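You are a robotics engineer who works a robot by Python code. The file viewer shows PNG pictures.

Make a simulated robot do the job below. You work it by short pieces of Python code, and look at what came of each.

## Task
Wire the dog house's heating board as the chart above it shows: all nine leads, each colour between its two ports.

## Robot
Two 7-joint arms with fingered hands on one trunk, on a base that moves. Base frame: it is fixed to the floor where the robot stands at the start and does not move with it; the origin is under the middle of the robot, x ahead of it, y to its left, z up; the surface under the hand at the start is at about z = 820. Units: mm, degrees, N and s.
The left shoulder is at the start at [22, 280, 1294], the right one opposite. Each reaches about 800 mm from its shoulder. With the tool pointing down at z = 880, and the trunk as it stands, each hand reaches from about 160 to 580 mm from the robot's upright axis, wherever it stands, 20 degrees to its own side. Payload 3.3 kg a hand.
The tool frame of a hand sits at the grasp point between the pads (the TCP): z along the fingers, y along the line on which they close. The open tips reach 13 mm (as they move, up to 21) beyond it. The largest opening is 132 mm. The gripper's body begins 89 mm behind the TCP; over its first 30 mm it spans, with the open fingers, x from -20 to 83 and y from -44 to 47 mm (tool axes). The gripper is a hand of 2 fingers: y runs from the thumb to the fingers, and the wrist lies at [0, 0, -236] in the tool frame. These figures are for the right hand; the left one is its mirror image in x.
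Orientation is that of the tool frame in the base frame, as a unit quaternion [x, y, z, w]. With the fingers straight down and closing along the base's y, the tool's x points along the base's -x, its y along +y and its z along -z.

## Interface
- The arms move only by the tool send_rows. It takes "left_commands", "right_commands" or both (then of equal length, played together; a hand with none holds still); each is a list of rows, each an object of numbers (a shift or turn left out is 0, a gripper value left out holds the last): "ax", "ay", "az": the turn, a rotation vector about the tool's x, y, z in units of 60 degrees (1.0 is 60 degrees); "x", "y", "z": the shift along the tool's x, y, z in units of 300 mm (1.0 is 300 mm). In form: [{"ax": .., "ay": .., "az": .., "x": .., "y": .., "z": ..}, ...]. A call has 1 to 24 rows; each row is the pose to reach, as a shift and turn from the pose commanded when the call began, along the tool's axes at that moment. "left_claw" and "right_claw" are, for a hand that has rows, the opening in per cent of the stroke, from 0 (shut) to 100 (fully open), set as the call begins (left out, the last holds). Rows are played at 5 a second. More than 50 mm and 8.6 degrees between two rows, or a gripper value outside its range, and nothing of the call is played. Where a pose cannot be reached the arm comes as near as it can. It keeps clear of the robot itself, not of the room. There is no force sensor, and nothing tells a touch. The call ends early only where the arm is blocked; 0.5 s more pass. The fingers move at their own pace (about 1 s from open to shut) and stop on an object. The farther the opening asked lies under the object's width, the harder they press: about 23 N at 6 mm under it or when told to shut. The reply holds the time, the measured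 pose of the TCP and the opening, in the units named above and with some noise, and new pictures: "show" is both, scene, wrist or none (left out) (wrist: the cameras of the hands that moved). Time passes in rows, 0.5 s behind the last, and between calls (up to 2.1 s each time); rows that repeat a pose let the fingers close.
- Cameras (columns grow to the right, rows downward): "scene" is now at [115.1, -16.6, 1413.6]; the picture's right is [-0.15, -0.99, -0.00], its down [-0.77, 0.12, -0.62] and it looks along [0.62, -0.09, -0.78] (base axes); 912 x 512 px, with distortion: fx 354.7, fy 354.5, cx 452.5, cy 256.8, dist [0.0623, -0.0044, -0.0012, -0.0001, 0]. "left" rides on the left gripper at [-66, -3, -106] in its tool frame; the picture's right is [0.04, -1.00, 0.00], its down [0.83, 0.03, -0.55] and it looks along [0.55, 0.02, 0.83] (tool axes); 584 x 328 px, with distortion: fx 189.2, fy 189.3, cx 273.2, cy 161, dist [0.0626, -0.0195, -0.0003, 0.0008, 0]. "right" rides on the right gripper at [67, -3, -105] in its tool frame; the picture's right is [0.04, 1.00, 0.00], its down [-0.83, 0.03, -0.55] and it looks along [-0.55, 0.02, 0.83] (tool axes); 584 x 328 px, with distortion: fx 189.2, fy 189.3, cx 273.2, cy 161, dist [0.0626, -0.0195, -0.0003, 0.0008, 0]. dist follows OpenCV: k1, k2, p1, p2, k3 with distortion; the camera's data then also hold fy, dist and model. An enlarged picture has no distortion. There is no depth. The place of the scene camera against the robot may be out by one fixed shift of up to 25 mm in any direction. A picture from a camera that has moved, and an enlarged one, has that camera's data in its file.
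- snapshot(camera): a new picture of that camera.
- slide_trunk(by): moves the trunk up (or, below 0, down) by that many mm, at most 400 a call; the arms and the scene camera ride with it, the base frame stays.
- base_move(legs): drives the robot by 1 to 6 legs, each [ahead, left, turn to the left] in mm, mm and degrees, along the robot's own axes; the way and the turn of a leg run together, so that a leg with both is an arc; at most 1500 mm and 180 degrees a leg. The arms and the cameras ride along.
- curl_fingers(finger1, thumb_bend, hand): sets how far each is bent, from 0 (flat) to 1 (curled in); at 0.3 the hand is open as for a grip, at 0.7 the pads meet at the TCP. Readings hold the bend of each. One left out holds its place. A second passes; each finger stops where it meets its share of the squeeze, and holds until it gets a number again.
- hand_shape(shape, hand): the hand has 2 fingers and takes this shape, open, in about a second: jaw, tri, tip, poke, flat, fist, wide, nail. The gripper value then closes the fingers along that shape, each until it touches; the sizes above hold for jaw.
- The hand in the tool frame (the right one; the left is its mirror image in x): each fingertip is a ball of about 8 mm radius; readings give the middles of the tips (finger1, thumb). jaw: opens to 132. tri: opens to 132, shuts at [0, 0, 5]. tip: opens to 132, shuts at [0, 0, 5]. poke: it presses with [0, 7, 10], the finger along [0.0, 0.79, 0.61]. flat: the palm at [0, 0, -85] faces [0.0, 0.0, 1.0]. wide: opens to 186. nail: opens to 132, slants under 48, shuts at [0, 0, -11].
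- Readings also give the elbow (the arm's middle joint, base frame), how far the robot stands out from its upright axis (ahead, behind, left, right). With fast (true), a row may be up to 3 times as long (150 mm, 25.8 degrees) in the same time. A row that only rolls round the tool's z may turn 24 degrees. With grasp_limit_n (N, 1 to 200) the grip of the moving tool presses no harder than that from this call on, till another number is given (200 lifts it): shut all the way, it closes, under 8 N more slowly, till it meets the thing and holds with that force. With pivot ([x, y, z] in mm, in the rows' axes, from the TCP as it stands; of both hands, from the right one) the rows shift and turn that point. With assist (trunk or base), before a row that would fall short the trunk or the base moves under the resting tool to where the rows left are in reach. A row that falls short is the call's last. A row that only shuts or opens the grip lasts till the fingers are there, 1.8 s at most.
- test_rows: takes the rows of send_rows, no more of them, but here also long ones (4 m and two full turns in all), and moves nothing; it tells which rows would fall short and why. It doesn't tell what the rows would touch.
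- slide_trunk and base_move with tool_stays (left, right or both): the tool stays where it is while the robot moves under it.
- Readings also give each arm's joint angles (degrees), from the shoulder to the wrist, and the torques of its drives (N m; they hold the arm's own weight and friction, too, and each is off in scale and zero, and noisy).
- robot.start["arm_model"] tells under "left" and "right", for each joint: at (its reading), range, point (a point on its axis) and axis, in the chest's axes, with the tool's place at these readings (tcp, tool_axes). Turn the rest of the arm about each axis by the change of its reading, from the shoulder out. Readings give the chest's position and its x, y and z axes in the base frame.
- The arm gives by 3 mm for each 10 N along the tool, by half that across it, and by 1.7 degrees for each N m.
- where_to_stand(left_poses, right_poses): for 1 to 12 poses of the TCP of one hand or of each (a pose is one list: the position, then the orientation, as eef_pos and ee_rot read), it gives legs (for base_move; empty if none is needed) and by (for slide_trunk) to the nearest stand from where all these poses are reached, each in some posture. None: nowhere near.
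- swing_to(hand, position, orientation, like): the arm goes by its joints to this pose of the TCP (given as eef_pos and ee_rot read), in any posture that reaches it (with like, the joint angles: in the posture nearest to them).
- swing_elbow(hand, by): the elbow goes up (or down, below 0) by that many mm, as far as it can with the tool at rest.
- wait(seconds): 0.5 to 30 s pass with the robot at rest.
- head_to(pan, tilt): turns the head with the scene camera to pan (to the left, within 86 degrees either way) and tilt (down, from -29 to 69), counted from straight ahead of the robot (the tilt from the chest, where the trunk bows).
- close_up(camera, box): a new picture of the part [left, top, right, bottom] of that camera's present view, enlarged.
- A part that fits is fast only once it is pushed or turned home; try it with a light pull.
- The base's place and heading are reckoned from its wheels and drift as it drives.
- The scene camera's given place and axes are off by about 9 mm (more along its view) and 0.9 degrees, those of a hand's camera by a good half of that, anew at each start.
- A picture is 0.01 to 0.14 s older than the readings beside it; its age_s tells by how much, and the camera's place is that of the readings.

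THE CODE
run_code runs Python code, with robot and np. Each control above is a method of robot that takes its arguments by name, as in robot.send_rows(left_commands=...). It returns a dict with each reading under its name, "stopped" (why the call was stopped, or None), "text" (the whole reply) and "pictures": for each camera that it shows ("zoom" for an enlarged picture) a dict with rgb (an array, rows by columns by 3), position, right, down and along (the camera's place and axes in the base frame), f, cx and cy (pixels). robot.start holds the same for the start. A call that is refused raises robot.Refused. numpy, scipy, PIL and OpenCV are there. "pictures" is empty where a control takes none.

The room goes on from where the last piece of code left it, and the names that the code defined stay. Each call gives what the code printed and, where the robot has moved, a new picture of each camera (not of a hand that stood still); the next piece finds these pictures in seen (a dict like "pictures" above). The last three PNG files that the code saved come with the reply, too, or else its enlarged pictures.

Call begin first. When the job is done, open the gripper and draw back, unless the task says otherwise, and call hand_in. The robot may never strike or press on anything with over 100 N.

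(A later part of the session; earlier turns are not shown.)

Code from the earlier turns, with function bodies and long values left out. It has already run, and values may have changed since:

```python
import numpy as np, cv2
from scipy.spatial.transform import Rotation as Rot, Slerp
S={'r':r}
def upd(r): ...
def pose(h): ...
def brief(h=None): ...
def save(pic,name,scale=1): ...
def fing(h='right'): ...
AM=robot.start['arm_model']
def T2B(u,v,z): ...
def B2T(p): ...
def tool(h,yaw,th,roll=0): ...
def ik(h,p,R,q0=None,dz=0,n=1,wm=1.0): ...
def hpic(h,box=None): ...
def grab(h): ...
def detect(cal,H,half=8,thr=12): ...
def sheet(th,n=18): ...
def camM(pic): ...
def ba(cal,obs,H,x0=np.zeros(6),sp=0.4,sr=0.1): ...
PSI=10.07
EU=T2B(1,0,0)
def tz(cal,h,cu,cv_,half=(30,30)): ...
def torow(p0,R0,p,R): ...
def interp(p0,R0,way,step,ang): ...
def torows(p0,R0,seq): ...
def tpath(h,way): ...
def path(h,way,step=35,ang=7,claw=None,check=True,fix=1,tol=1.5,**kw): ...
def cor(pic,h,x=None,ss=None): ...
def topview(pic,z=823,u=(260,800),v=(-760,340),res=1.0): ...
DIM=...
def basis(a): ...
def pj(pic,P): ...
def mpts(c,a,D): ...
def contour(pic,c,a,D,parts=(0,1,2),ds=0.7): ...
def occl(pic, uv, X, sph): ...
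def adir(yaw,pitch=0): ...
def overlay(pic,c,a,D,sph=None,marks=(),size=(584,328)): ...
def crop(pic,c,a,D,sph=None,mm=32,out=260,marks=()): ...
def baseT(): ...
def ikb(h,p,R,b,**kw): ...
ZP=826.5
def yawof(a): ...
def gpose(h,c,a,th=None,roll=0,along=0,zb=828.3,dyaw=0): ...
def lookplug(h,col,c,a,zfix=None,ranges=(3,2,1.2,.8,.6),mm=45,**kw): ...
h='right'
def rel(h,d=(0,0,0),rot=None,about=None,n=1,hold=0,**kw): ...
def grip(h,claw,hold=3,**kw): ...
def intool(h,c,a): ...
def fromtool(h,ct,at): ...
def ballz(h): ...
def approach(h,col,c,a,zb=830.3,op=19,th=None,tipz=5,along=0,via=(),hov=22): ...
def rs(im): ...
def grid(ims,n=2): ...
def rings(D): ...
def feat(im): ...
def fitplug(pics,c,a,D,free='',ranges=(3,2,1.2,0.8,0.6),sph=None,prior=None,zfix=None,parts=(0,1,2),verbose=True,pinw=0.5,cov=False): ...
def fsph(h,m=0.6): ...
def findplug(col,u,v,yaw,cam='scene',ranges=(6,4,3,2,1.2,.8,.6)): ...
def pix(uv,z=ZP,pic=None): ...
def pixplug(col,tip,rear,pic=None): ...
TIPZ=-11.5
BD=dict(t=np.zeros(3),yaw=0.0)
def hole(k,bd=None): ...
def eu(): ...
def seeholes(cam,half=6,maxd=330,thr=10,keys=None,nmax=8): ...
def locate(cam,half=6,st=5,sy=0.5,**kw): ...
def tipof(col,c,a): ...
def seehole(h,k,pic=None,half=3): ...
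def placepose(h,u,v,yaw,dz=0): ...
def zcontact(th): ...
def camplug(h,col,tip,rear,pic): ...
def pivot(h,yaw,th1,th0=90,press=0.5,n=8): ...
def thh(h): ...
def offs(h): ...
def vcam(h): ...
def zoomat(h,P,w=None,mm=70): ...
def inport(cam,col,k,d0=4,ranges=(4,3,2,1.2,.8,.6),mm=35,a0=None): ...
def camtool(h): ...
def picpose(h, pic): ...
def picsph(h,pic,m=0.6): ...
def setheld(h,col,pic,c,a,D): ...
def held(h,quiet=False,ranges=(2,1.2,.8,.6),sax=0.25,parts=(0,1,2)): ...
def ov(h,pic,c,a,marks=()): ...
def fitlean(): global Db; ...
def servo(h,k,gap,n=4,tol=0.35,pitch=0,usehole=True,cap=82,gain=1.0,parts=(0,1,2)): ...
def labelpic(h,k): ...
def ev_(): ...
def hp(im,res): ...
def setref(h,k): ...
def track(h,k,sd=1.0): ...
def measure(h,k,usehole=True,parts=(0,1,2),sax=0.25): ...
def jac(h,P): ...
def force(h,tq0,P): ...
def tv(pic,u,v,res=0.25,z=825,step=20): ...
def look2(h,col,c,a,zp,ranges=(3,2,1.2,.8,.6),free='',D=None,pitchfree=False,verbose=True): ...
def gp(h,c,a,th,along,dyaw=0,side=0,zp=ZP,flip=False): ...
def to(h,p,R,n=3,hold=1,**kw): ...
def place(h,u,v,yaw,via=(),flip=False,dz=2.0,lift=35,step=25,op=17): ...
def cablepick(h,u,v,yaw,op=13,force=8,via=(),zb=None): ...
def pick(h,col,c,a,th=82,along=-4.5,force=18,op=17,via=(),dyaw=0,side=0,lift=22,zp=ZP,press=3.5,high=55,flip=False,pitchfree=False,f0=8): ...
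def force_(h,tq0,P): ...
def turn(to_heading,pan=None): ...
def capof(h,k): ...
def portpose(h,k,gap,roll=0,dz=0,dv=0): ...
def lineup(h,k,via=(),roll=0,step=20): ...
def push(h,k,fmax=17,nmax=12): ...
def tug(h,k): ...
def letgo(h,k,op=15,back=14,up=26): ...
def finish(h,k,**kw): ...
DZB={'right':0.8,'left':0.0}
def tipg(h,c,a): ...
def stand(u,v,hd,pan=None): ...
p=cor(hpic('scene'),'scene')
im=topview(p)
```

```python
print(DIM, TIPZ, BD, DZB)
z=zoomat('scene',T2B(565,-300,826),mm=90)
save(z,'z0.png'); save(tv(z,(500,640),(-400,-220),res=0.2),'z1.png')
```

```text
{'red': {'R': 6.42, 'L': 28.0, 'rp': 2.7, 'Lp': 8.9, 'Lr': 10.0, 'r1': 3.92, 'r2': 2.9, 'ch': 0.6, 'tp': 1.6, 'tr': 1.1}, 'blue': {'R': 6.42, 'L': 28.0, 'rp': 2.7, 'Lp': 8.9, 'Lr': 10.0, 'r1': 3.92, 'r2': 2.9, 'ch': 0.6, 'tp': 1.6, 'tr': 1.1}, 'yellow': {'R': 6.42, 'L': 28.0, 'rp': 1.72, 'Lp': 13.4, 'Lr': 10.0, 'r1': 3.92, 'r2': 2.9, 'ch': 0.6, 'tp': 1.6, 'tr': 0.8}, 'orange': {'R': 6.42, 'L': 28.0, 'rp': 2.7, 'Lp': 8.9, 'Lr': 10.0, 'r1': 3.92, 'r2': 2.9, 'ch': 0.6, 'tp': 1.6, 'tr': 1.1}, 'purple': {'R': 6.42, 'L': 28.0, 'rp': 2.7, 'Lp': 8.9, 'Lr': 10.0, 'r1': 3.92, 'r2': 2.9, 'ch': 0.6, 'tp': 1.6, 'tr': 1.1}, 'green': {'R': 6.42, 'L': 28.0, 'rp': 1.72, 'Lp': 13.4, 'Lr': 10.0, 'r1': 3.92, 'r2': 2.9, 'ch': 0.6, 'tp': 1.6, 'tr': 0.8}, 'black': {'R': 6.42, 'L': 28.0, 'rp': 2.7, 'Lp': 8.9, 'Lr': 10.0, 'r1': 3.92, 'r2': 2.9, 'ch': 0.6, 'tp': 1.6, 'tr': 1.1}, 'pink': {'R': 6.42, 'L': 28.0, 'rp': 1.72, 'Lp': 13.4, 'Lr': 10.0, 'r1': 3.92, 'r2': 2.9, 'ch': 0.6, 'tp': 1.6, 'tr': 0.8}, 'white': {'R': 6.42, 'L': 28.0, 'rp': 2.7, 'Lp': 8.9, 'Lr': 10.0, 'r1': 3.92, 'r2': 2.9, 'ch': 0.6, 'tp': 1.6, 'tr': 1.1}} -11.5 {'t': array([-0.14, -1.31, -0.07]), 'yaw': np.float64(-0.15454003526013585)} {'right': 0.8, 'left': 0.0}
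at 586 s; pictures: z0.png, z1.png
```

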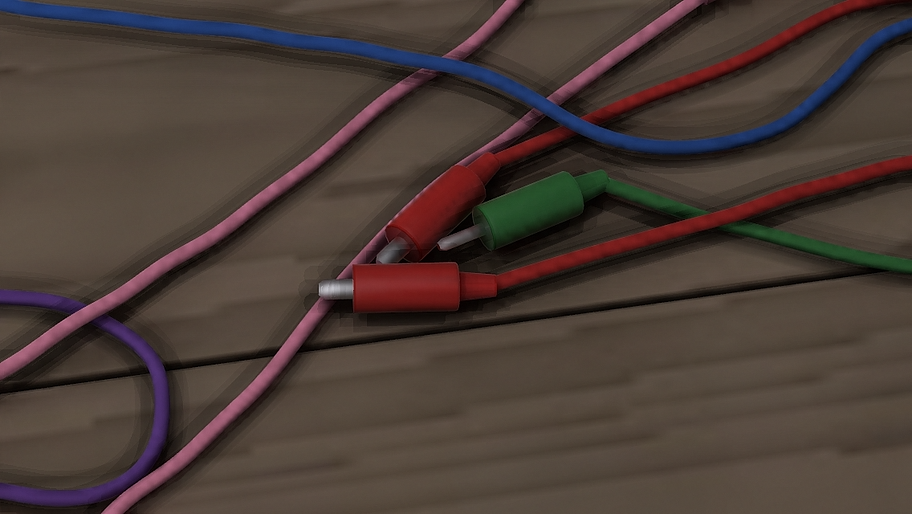

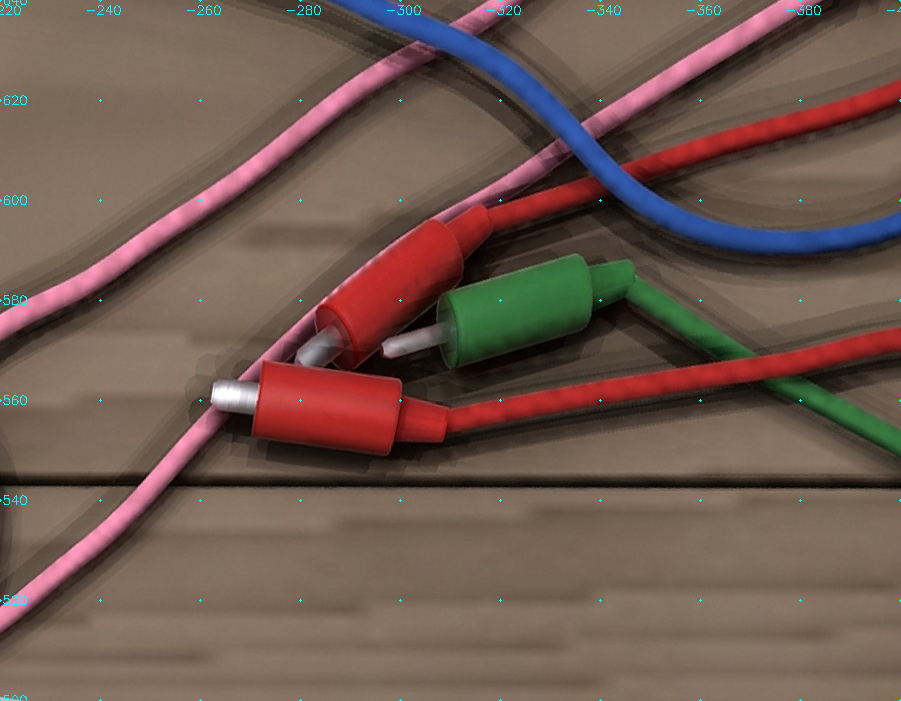

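```python
def parkpose(h,ahead=380,side=330,z=975,dyaw=0):
    u0,v0,h0=baseT();s=1 if h=='left' else -1
    d=Rot.from_euler('z',h0,degrees=True).apply([ahead,s*side,0])
    return T2B(u0+d[0],v0+d[1],z),tool(h,PSI+h0+dyaw,85)
def park(h,**kw):
    p,R=parkpose(h,**kw);p0,R0=pose(h);way=[]
    if p0[2]<p[2]-30:way.append((np.r_[p0[:2],p[2]-20],R0))
    path(h,way+[(p,R)],step=40,ang=8,fix=0)
print(B2T(parkpose('right')[0]),B2T(parkpose('left')[0]))
park('right')
stand(132,-125,2,pan=0)
upd(robot.hand_shape(shape='nail',hand='left'))
brief()
locate('scene',half=9)
c,a_,im=findplug('purple',627,97,70)
print(B2T(c),yawof(a_))
for yaw in [70,0,-60,-110,180,130]:
    p,R=gp('left',c,adir(yaw),82,-4.5)
    print(yaw,ik('left',p,R,n=4)[:3])
```

```text
[ 592.92 -411.53  975.  ] [414.   223.75 975.  ]
base [ 132.2 -130.4    2.4] None
left pos [381.7, 352.6, 1018.8] rot [0.985, 0.114, 0.13, -0.012] w 131.8 J [154.2, 68.1, -127.2, 134.3, -84.1, 16.9, 62.5] elb [135.4, 449.5, 1288.3]
right pos [595.2, -343.0, 976.1] rot [-0.106, 0.993, 0.005, 0.042] w 22.4 J [132.2, 45.9, -124.4, 114.2, -73.2, 18.7, 64.0] elb [452.0, -521.8, 1311.6]
t 591.6 stopped None chest [160.0, -97.8, 1180.2] xyh [153.0, -105.3, 12.6]
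board [ 0.24  1.56 -0.05] yaw 0.10 {'heat': 0.32, 'oprobe': 0.12, 'iprobe': 0.38, 'warmer': 0.25, 'INSIDE': 0.17, 'OUTSIDE': 0.14, 'MAT': 0.22, 'SPARE': 0.24}
fit c [623.3   92.47 826.5 ] yaw 69.0 pitch 0.1 {} n 186 inl 0.99
[623.3   92.47 826.5 ] 68.96232732298995
70 (np.float64(0.0), np.float64(14.0), array([  94.83,   -0.16, -122.9 ,   50.6 ,  -69.93,   15.9 ,  121.01]))
0 (np.float64(0.0), np.float64(20.0), array([  95.13,   13.9 , -114.9 ,   69.41,  -63.87,    4.81,   55.26]))
-60 (np.float64(0.0), np.float64(22.0), array([  93.62,   16.31, -113.22,   63.11,  -62.48,   13.47,  -12.17]))
-110 (np.float64(0.0), np.float64(20.0), array([  93.24,    6.21, -122.71,   43.37,  -64.48,   31.62,  -69.34]))
180 (np.float64(0.0), np.float64(11.0), array([  63.81,  -12.26,  -15.05,   27.23,   51.93, -102.28,   52.98]))
130 (np.float64(0.0), np.float64(16.0), array([ 66.57,  -5.55,  -0.6 ,  23.49, -62.8 , -98.72, 105.94]))
at 592 s; pictures: scene, right, left, 1570_zoom.png, 1571_zoom.png, 1573_zoom.png
```

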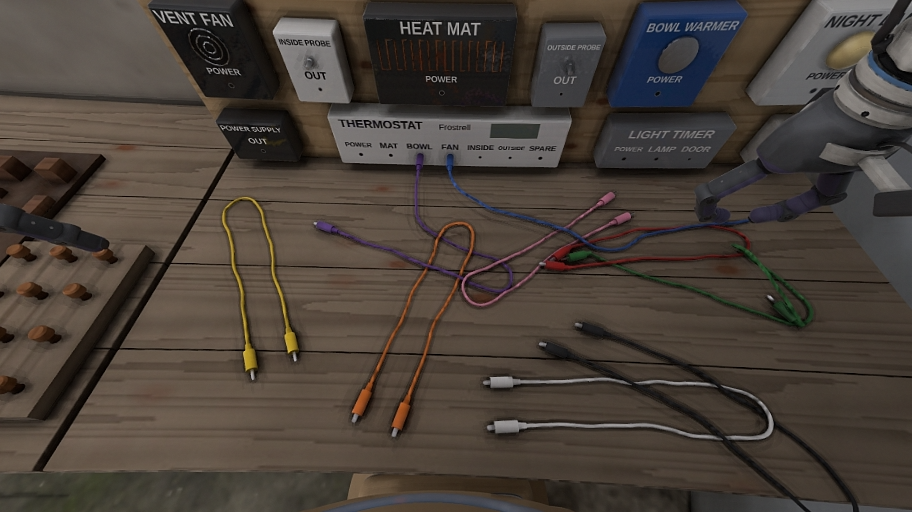

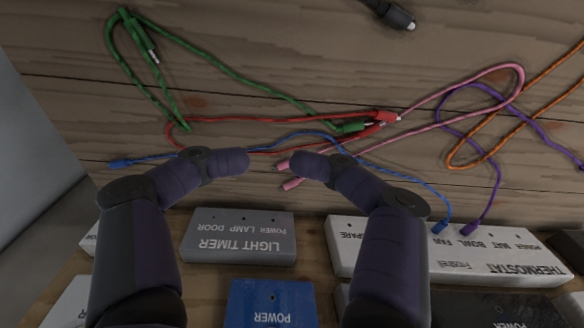

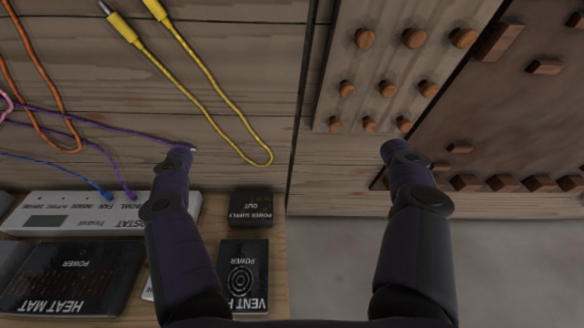

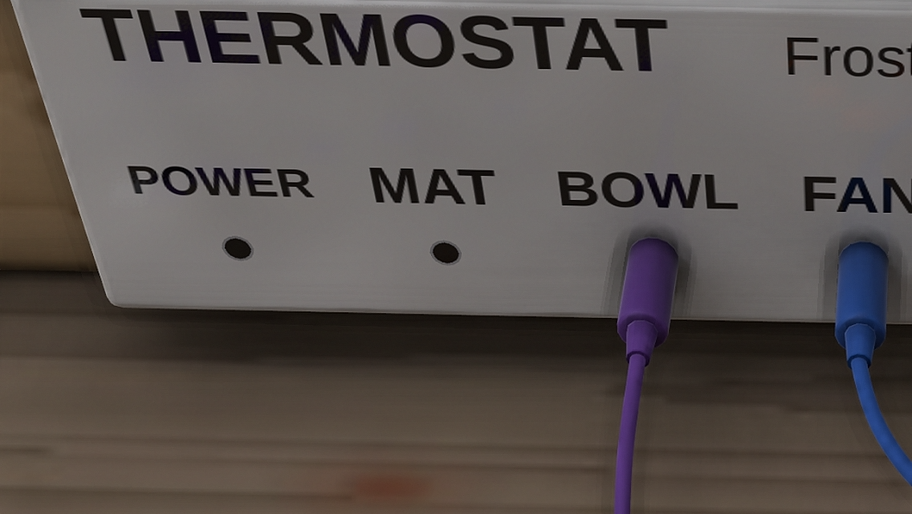

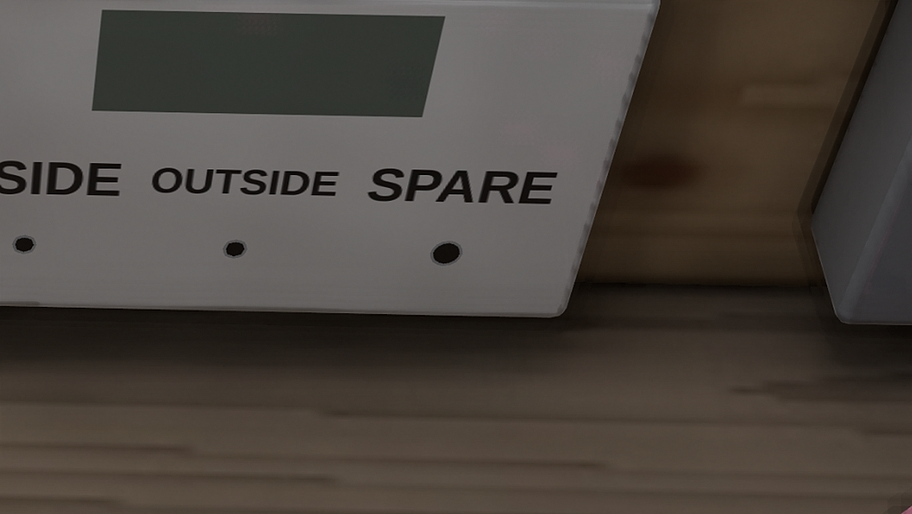

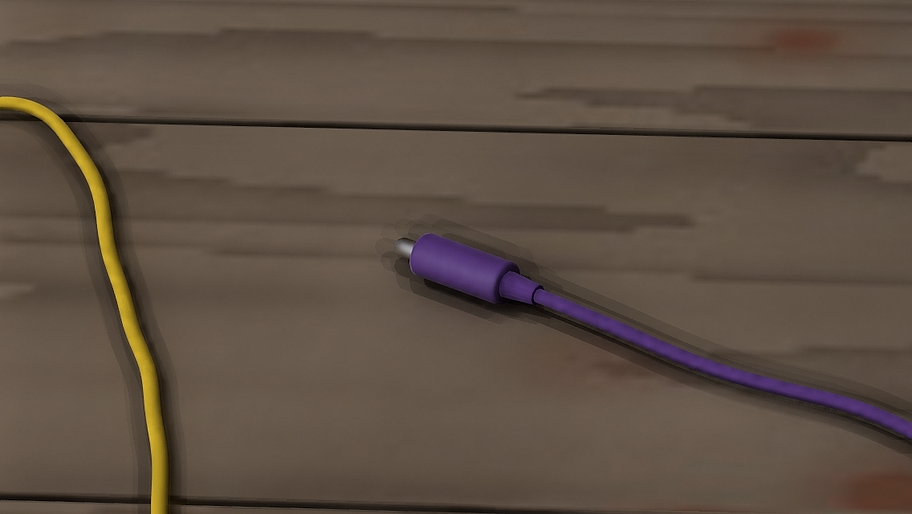

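```python
print(np.array(AM['left']['range']))
for (u,v) in [(315,-125),(340,-130),(430,-160)]:
    p,R=gp('left',T2B(u,v,ZP),adir(160),86,-4.5,flip=True)
    print(u,v,ik('left',p,R,n=4)[:3])
h='left'
p,R=gp(h,c,a_,82,-4.5,flip=True)
via=[(T2B(520,200,960),tool(h,PSI-40,85))]
print(tpath(h,via+[(p+[0,0,55],R),(p,R)]))
```

```text
[[ -66.  170.]
 [ -23.  147.]
 [-147.  147.]
 [   2.  144.]
 [ -84.   84.]
 [-115.  115.]
 [-172.  172.]]
315 -125 (np.float64(0.0), np.float64(0.0), array([  97.35,  -22.92, -108.96,  111.72,  -69.89,   -6.43,  111.01]))
340 -130 (np.float64(0.0), np.float64(2.0), array([  97.54,  -21.21, -109.43,  106.84,  -68.9 ,   -4.64,  104.65]))
430 -160 (np.float64(0.0), np.float64(1.0), array([  95.45,  -21.99, -110.01,   80.53,  -68.85,    2.99,   80.86]))
(True, 'every row is in reach\nleft fingertips at the last pose, as now bent (base frame): [[525.0, 207.0, 813.0], [671.0, 178.0, 813.0]]')
at 592 s; pictures: scene
```

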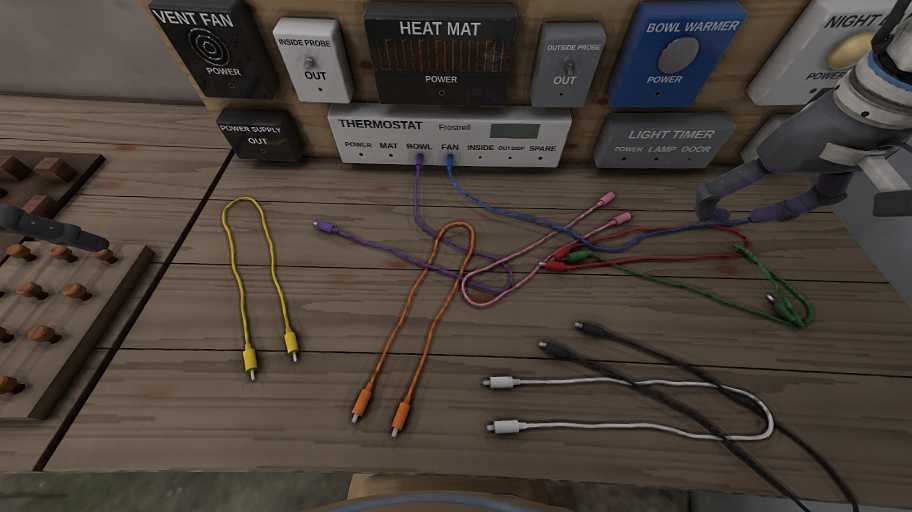

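```python
path(h,via,claw=45,step=40,ang=8,fix=0)
grip(h,28,hold=3)
ims=pick(h,'purple',c,a_,flip=True)
save(grid(ims),'z1.png');brief(h)
```

```text
fit c [623.81  93.29 826.52] yaw 69.0 pitch -0.2 {} n 180 inl 0.98
down: err [ 0.9  -1.71 -0.29] F [-1.06 -1.92 -8.65]
fit c [624.63  91.59 826.5 ] yaw 69.0 pitch -0.2 {'R': 6.59, 'r1': 3.81, 'r2': 3.13} n 121 inl 0.94
closed: off 1.2 ax 5.7 w 13.1
  held: off 3.2 ax 5.4 y -1.0 th 98.3 yawrel -0.0 w 9.1
left pos [595.5, 193.7, 835.9] rot [-0.635, 0.769, -0.047, -0.054] w 9.1 J [99.1, 9.6, -126.4, 56.2, -58.7, 32.2, -60.9] elb [393.9, 264.0, 1204.5]
t 603.7 stopped None chest [161.9, -99.8, 1183.7] xyh [153.0, -105.3, 12.6]
at 604 s; pictures: scene, left, z1.png
```

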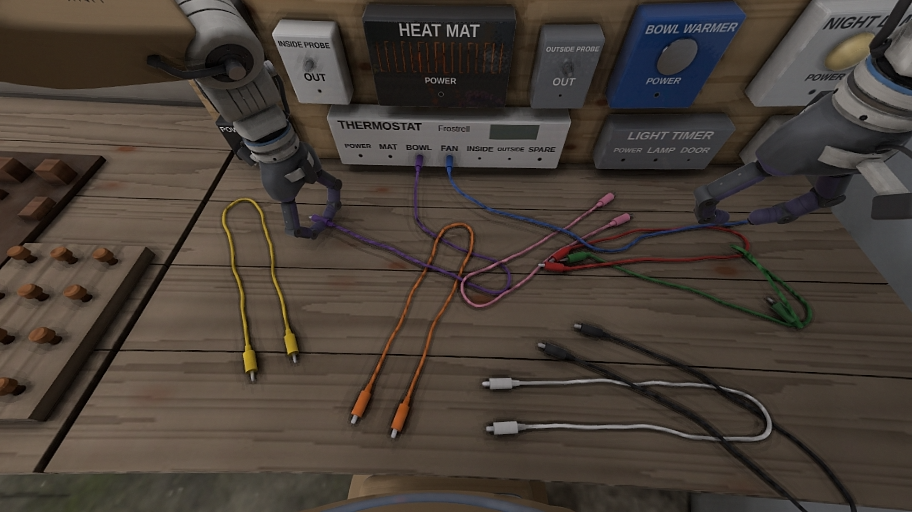

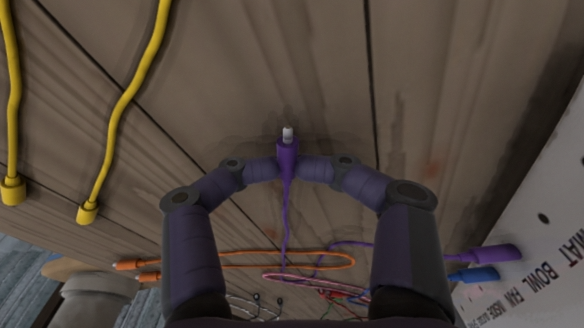

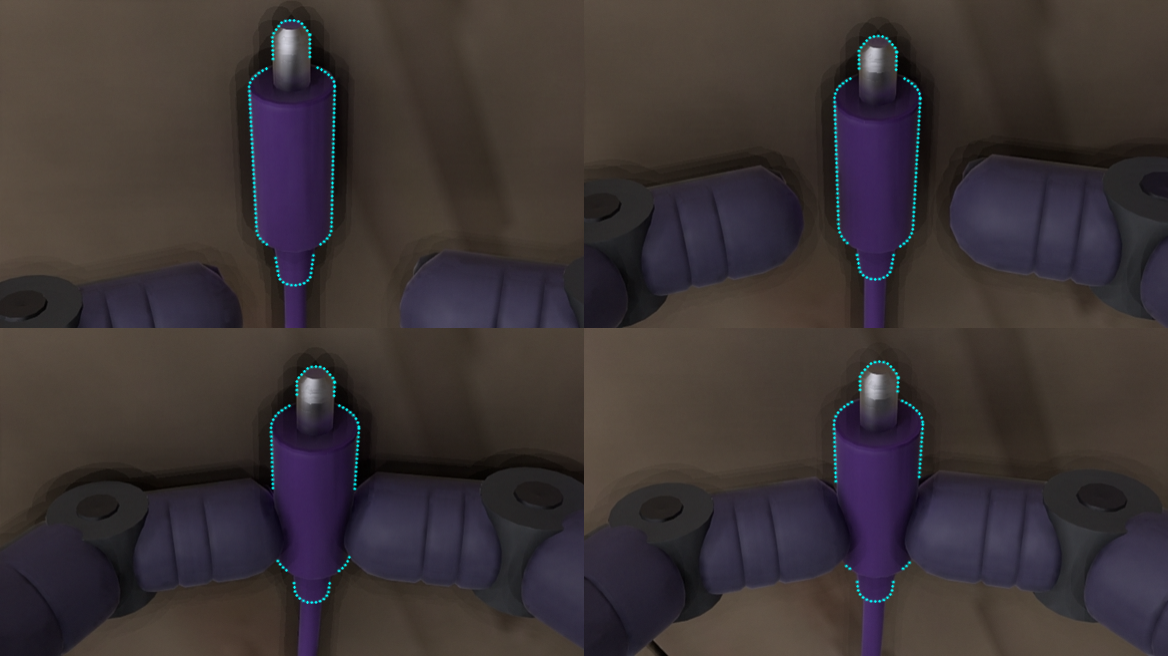

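```python
def carry(h,u,v,z,yaw,flip=False,th=84):
    return (T2B(u,v,z),tool(h,PSI+yaw+(180 if flip else 0),th))
path(h,[carry(h,590,80,855,75,True),carry(h,450,10,875,115,True)],step=30,ang=8,fix=0)
stand(92,-168,2)
print(B2T(pose(h)[0]),S['r'][h+'_width'])
place(h,322,-126,170,via=[carry(h,340,-100,872,160,True)],flip=True)
brief(h)
```

```text
base [  92.1 -165.4    2.3] None
[406.92 -28.89 876.5 ] 7.8
placing, w 7.5
left pos [346.9, -67.6, 855.7] rot [0.999, 0.003, 0.034, 0.0] w 23.1 J [102.3, -10.6, -105.3, 117.1, -71.6, -2.1, 114.4] elb [373.3, 114.0, 1230.0]
t 613.1 stopped None chest [128.8, -145.6, 1185.5] xyh [119.7, -146.5, 12.4]
at 613 s; pictures: scene, right, left
```

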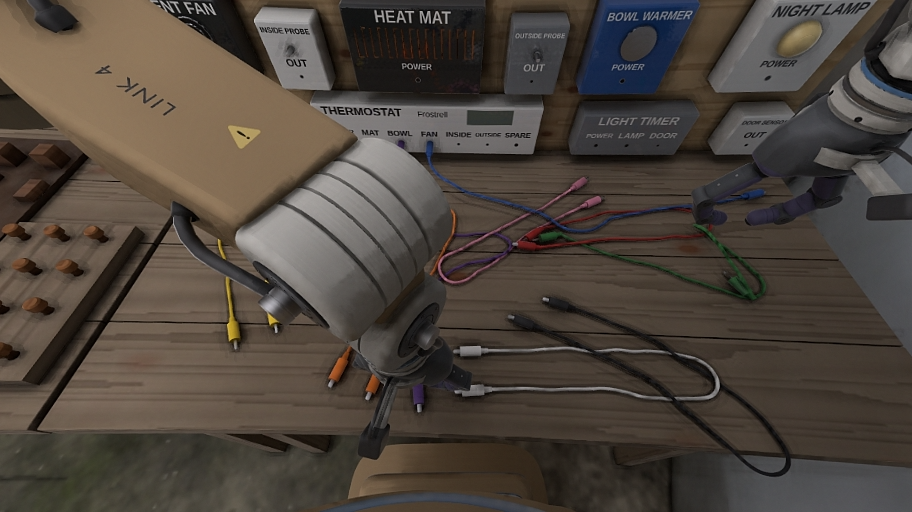

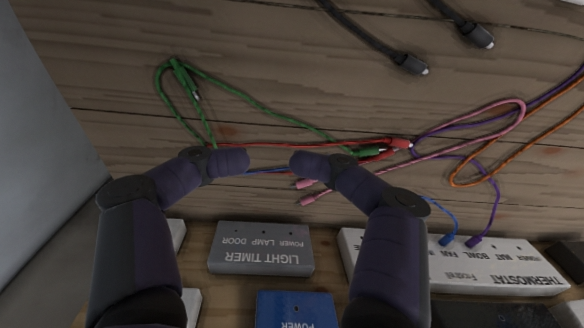

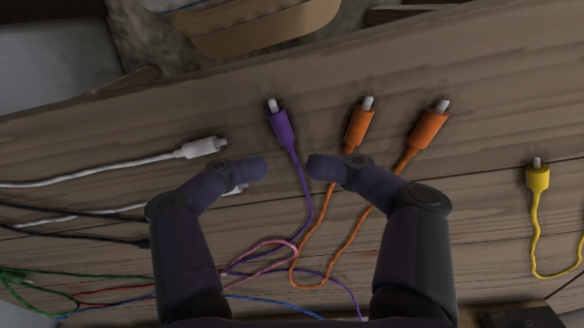

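```python
park('left',ahead=330,side=340)
stand(135,-135,12,pan=-10)
locate('scene',half=9)
p=cor(hpic('scene'),'scene');save(topview(p),'z0.png')
z=zoomat('scene',T2B(565,-310,826),mm=90)
save(tv(z,(500,640),(-420,-220),res=0.2),'z1.png')
for yaw in [102,-78]:
    R=tool('right',PSI+yaw,90);print(yaw,ik('right',T2B(561,-339,815),R,n=3)[:3])
    R=tool('right',PSI+yaw-30,90);print(yaw,ik('right',T2B(500,0,815),R,n=3)[:3])
```

```text
base [ 137.1 -136.9   12. ] None
board [-0.15  0.43 -0.14] yaw 0.04 {'heat': 0.34, 'oprobe': 0.17, 'iprobe': 0.24, 'warmer': 0.17, 'INSIDE': 0.12, 'OUTSIDE': 0.08, 'SPARE': 0.18, 'MAT': 0.27}
102 (np.float64(0.0), np.float64(19.0), array([  99.47,   37.78, -118.63,  103.39,  -65.36,    0.69,  -26.03]))
102 (np.float64(16.4), np.float64(0.0), array([ 85.88, -23.  , -99.45,  46.8 , -78.83,   0.79,  10.13]))
-78 (np.float64(0.0), np.float64(16.0), array([  97.65,   38.51, -115.59,  103.08,  -67.59,   -0.21,  153.24]))
-78 (np.float64(23.2), np.float64(0.0), array([  36.98,  -23.  ,  -48.41,   70.67,   34.24, -111.57,   49.13]))
at 619 s; pictures: scene, right, left, z0.png, z1.png
```

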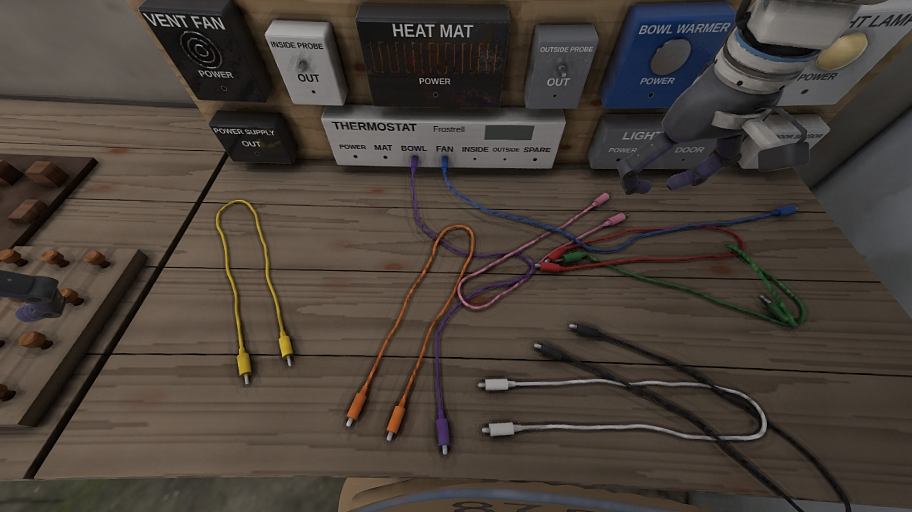

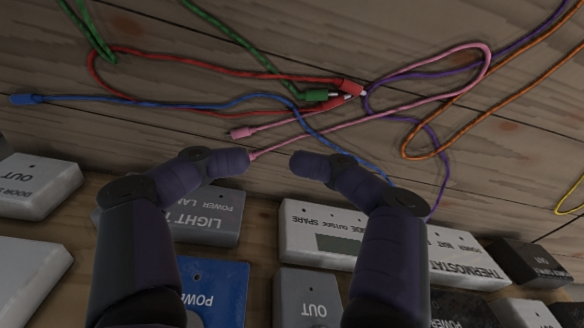

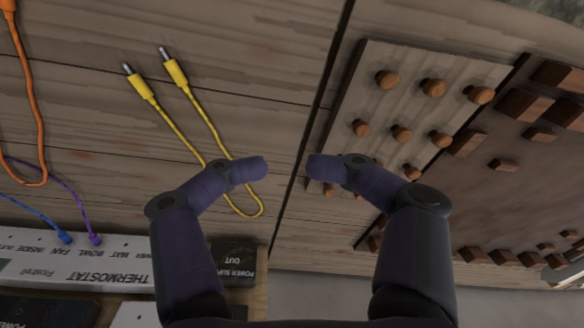

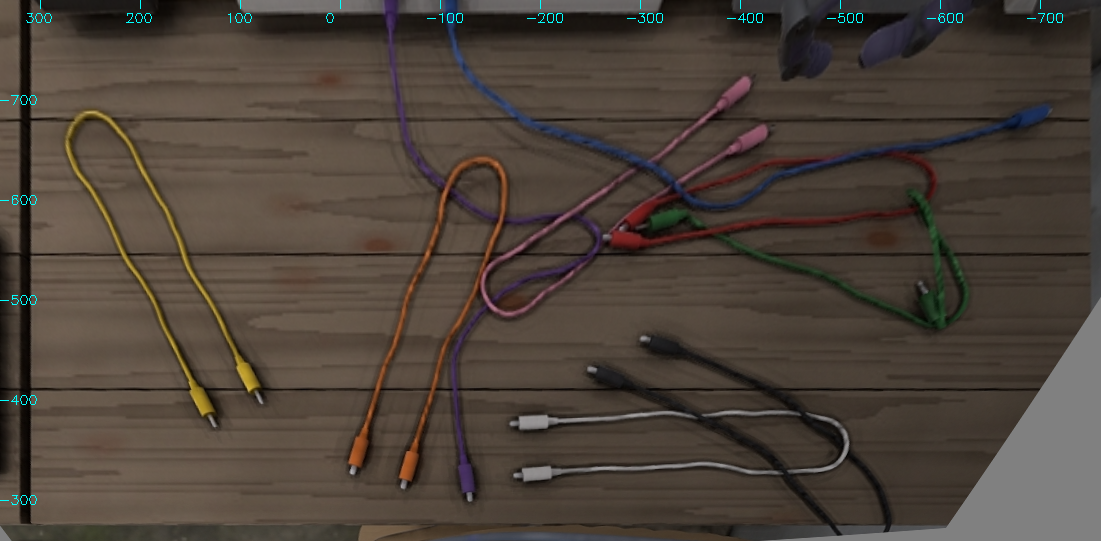

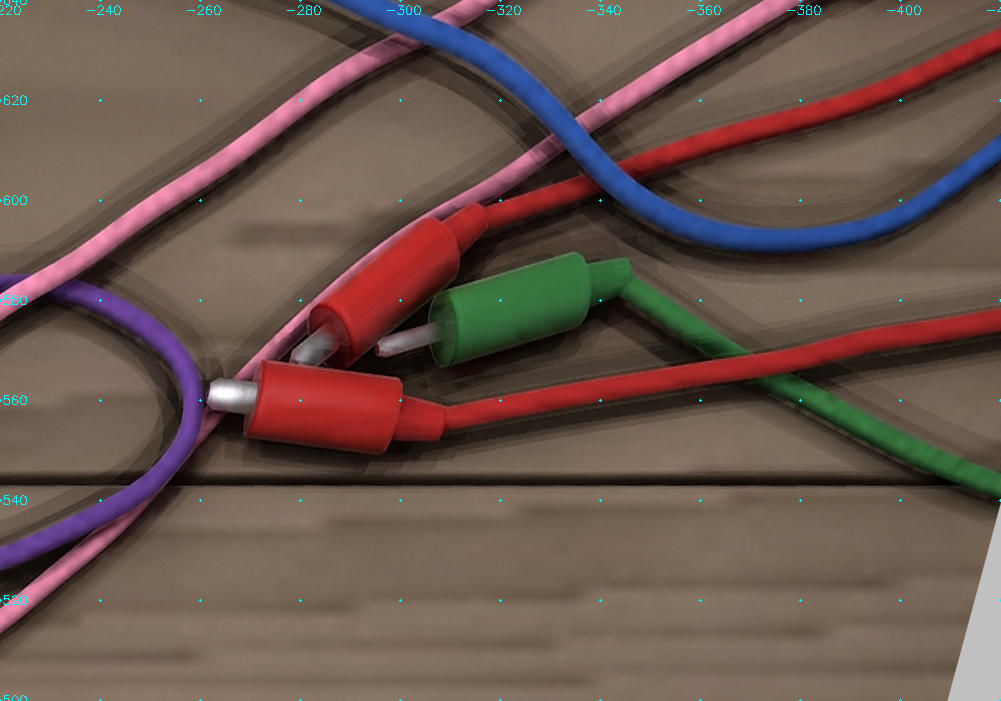

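```python
h='right'
R=tool(h,PSI+100,90,10)
path(h,[(T2B(520,-380,950),tool(h,PSI+60,88,5)),(T2B(498,-335,895),R)],claw=100,step=40,ang=8,fix=0);rel(h,hold=2)
print([k for k in S['r'] if k.startswith('right')]);fing(h)
```

```text
['right_eef_pos', 'right_ee_rot', 'right_width', 'right_shape', 'right_bend', 'right_fingertips', 'right_joint angles', 'right_joint torques', 'right_elbow', "right joints allow a turn about the tool's z of"]
nail w 131.4 tips [[0.3, 74.4, 5.3], [0.7, -75.0, 4.0]] bend [0.3, 0.3]
at 623 s; pictures: scene, right
```

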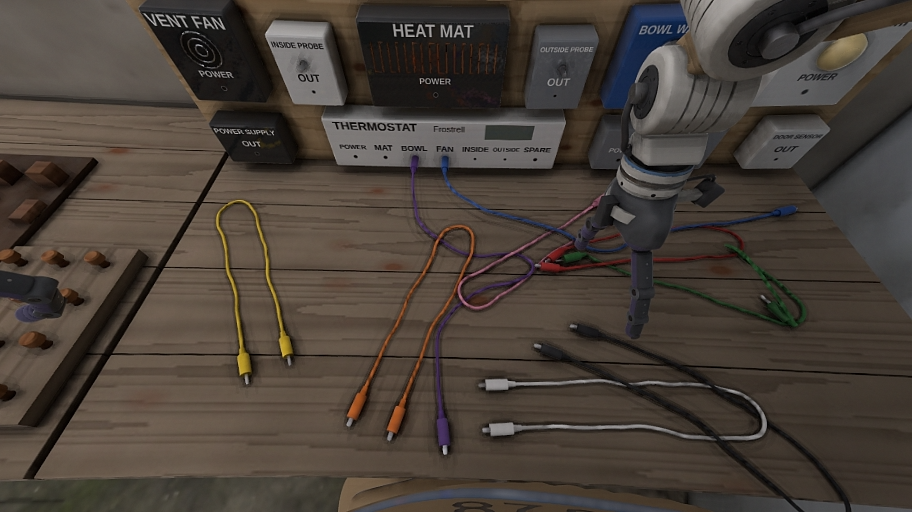

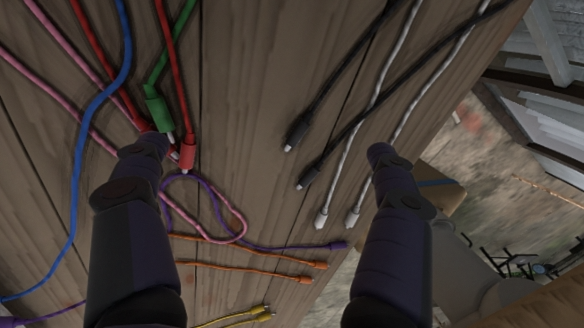

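```python
def tippose(h,i,P,R):
    t=np.array(S['r'][h+'_fingertips'][i],float);t[0]=0;return P-R.apply(t),R
path(h,[tippose(h,1,T2B(571.5,-347,846),R)],step=20,fix=1,tol=0.8)
i0=zoomat(h,T2B(568,-335,828),mm=55)['rgb'];tq0=np.array(S['r'][h+'_joint torques'])
path(h,[tippose(h,1,T2B(571.5,-347,829.0),R)],step=6,fix=0);rel(h,hold=1)
i1=zoomat(h,T2B(568,-335,828),mm=55)['rgb'];F=force_(h,tq0,T2B(571.5,-347,829));print(F,B2T(pose(h)[0]+pose(h)[1].apply(S['r'][h+'_fingertips'][1])))
save(grid([i0,i1]),'z1.png')
```

```text
[-0.26  0.21  0.31] [ 572.44 -347.38  829.94]
at 625 s; pictures: scene, right, z1.png
```

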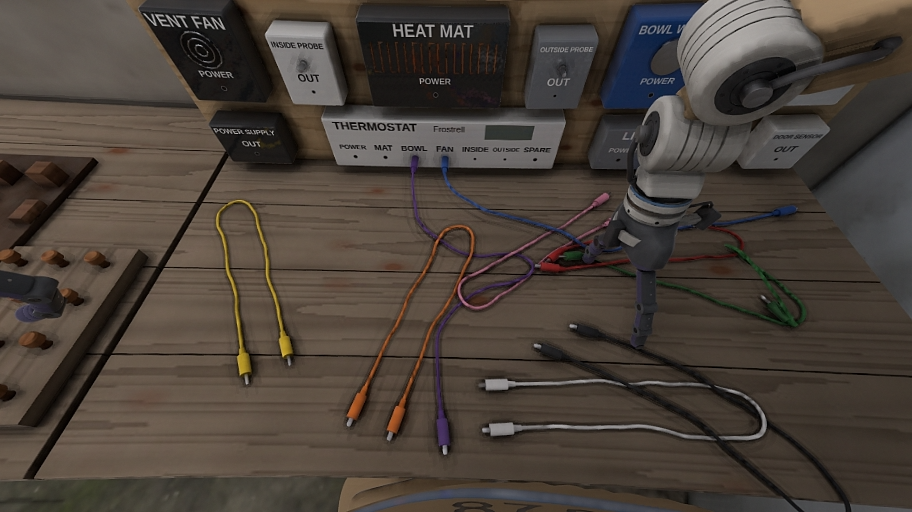

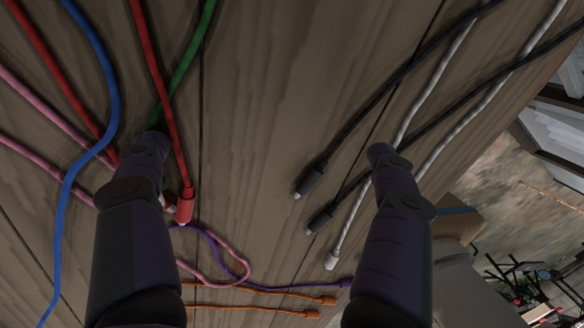

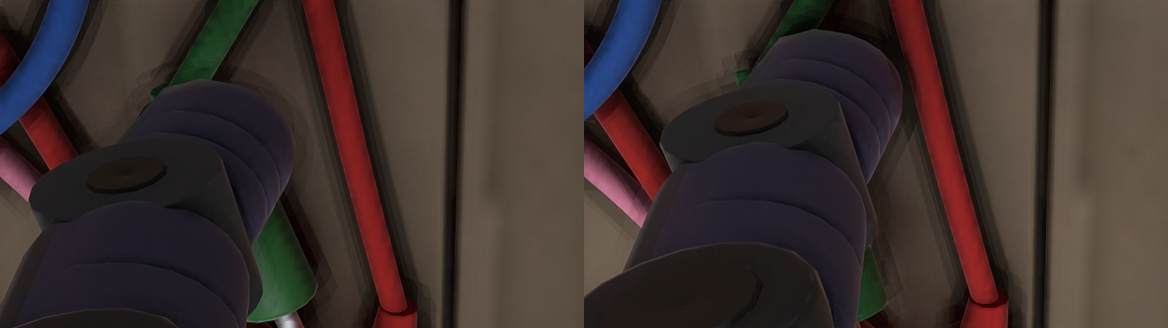

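```python
path(h,[tippose(h,1,T2B(560,-335,827.8),R),tippose(h,1,T2B(535,-312,827.8),R),tippose(h,1,T2B(497,-296,827.8),R)],step=8,fix=0);rel(h,hold=1)
print(force_(h,tq0,T2B(500,-300,829)))
rel(h,4*EU+[0,0,45],n=2)
z=zoomat('scene',T2B(530,-310,826),mm=110)
save(tv(z,(440,640),(-420,-200),res=0.25),'z1.png')
```

```text
[-0.77  0.28 -1.08]
at 630 s; pictures: scene, right, z1.png
```

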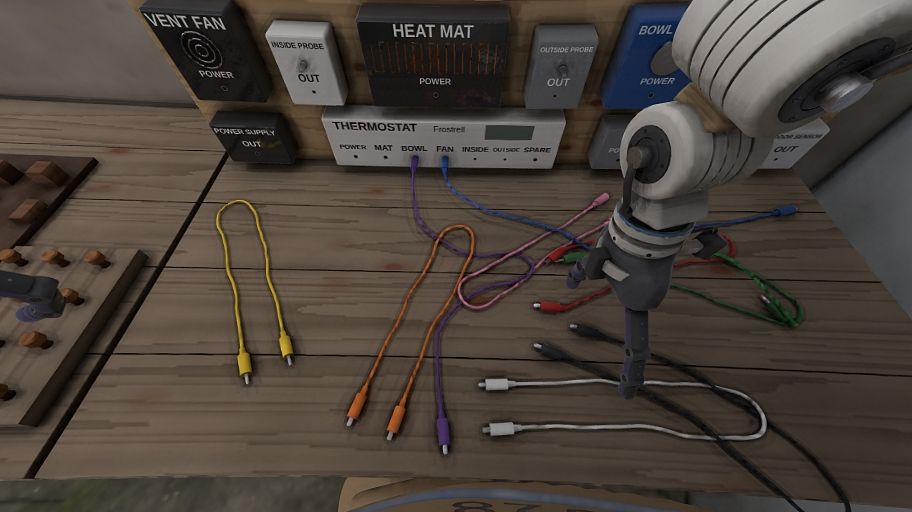

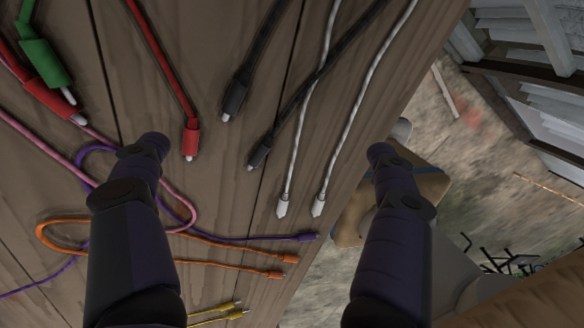

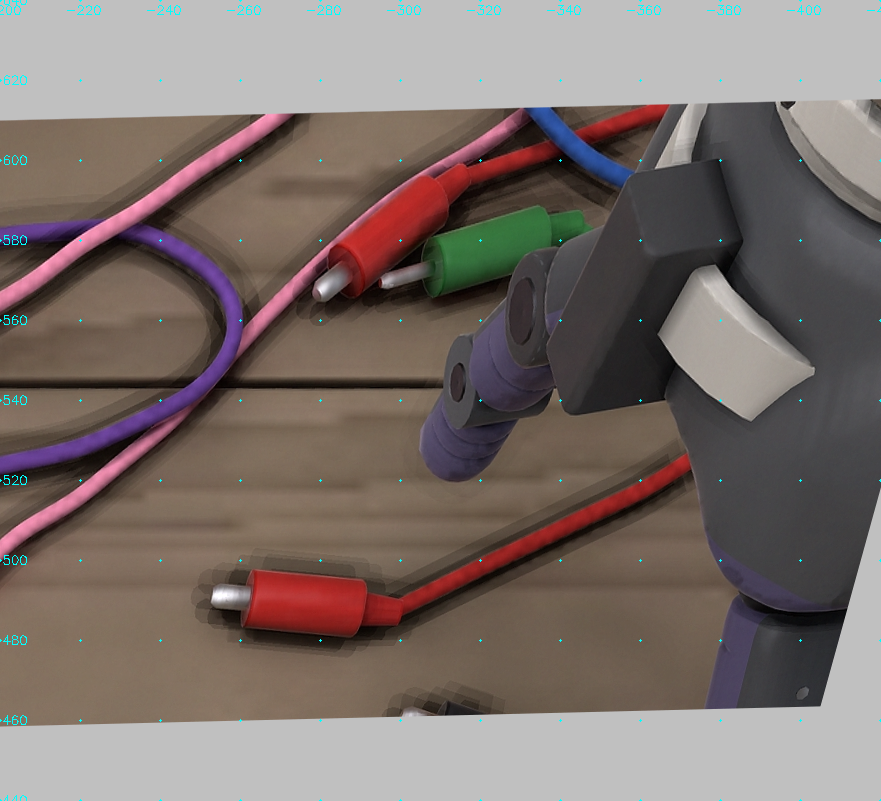

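```python
c,a_,im=findplug('red',489,-276,85)
path(h,[(T2B(490,-280,905),tool(h,PSI+85,84))],claw=45,fix=0);grip(h,28,hold=3)
ims=pick(h,'red',c,a_)
save(grid(ims),'z1.png');brief(h)
```

```text
fit c [ 488.45 -275.28  826.5 ] yaw 84.8 pitch 0.1 {} n 210 inl 0.97
fit c [ 487.5  -274.67  826.51] yaw 84.9 pitch 0.2 {} n 170 inl 0.95
down: err [ 0.87 -0.4  -1.09] F [ -0.74  -1.07 -11.3 ]
fit c [ 488.9  -274.06  826.51] yaw 85.0 pitch 0.2 {'R': 6.52, 'r1': 3.97, 'r2': 3.17} n 122 inl 0.92
closed: off 1.5 ax 5.1 w 12.5
  held: off 2.8 ax 5.3 y -1.4 th 82.2 yawrel 0.4 w 8.3
right pos [528.9, -189.2, 836.7] rot [0.734, -0.675, -0.054, -0.047] w 8.3 J [104.3, 37.1, -119.6, 125.7, -58.3, -5.8, 11.5] elb [572.0, -413.4, 1222.7]
t 639.3 stopped None chest [165.4, -103.8, 1184.4] xyh [158.9, -110.9, 22.0]
at 639 s; pictures: scene, right, z1.png
```

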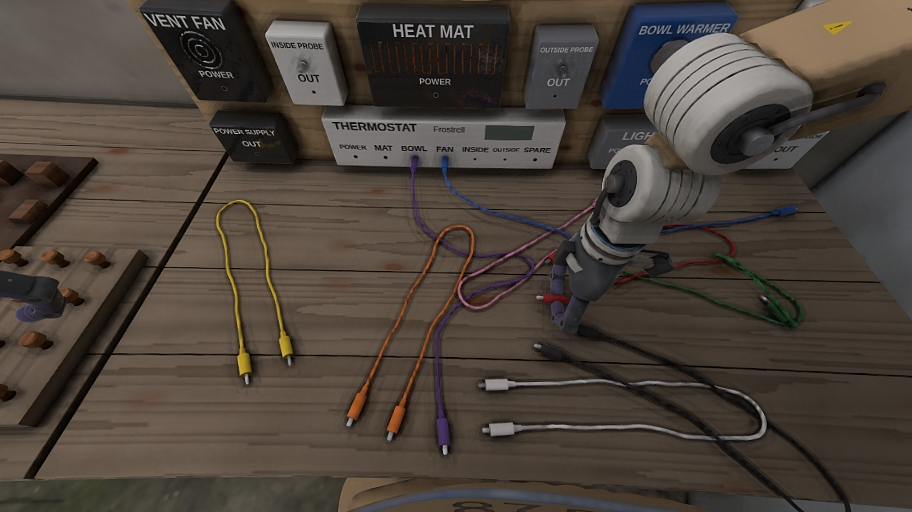

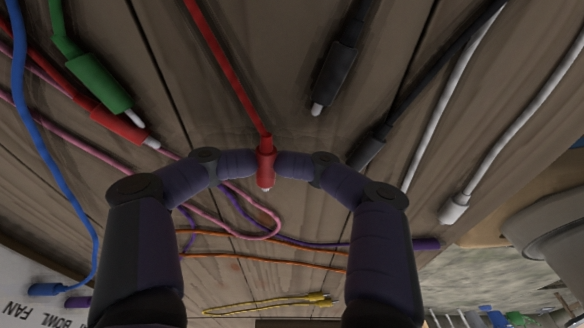

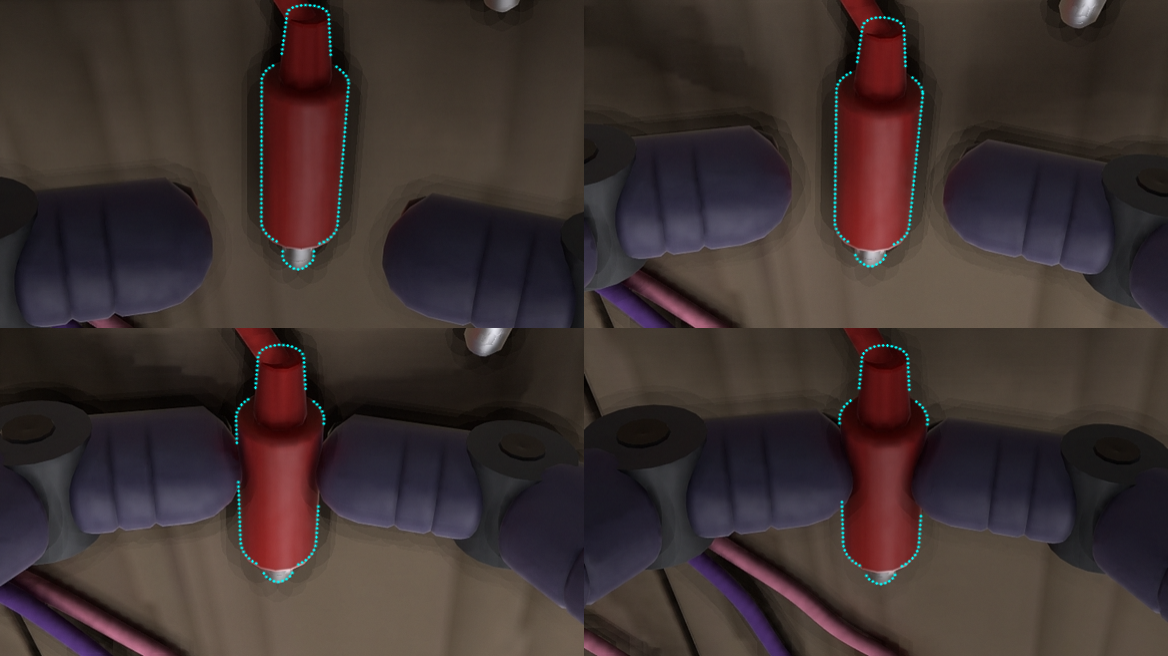

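```python
path(h,[carry(h,495,-225,872,75)],step=20,fix=0)
stand(138,-125,35,pan=-30)
path(h,[carry(h,570,20,872,40)],step=20,fix=0)
c,a,pic=held(h)
locate('scene',half=9)
p=cor(hpic('scene'),'scene');save(topview(p),'z0.png')
```

```text
base [ 137.3 -121.5   34.2] None
  held: off 2.8 ax 5.5 y -1.4 th 81.8 yawrel 0.5 w 8.0
board [-0.76 -3.39 -0.04] yaw -0.28 {'heat': 0.32, 'oprobe': 0.26, 'INSIDE': 0.11, 'OUTSIDE': 0.17, 'MAT': 0.27, 'vent': 0.2, 'SPARE': 0.04, 'LPOWER': 0.17}
at 646 s; pictures: scene, right, left, z0.png
```

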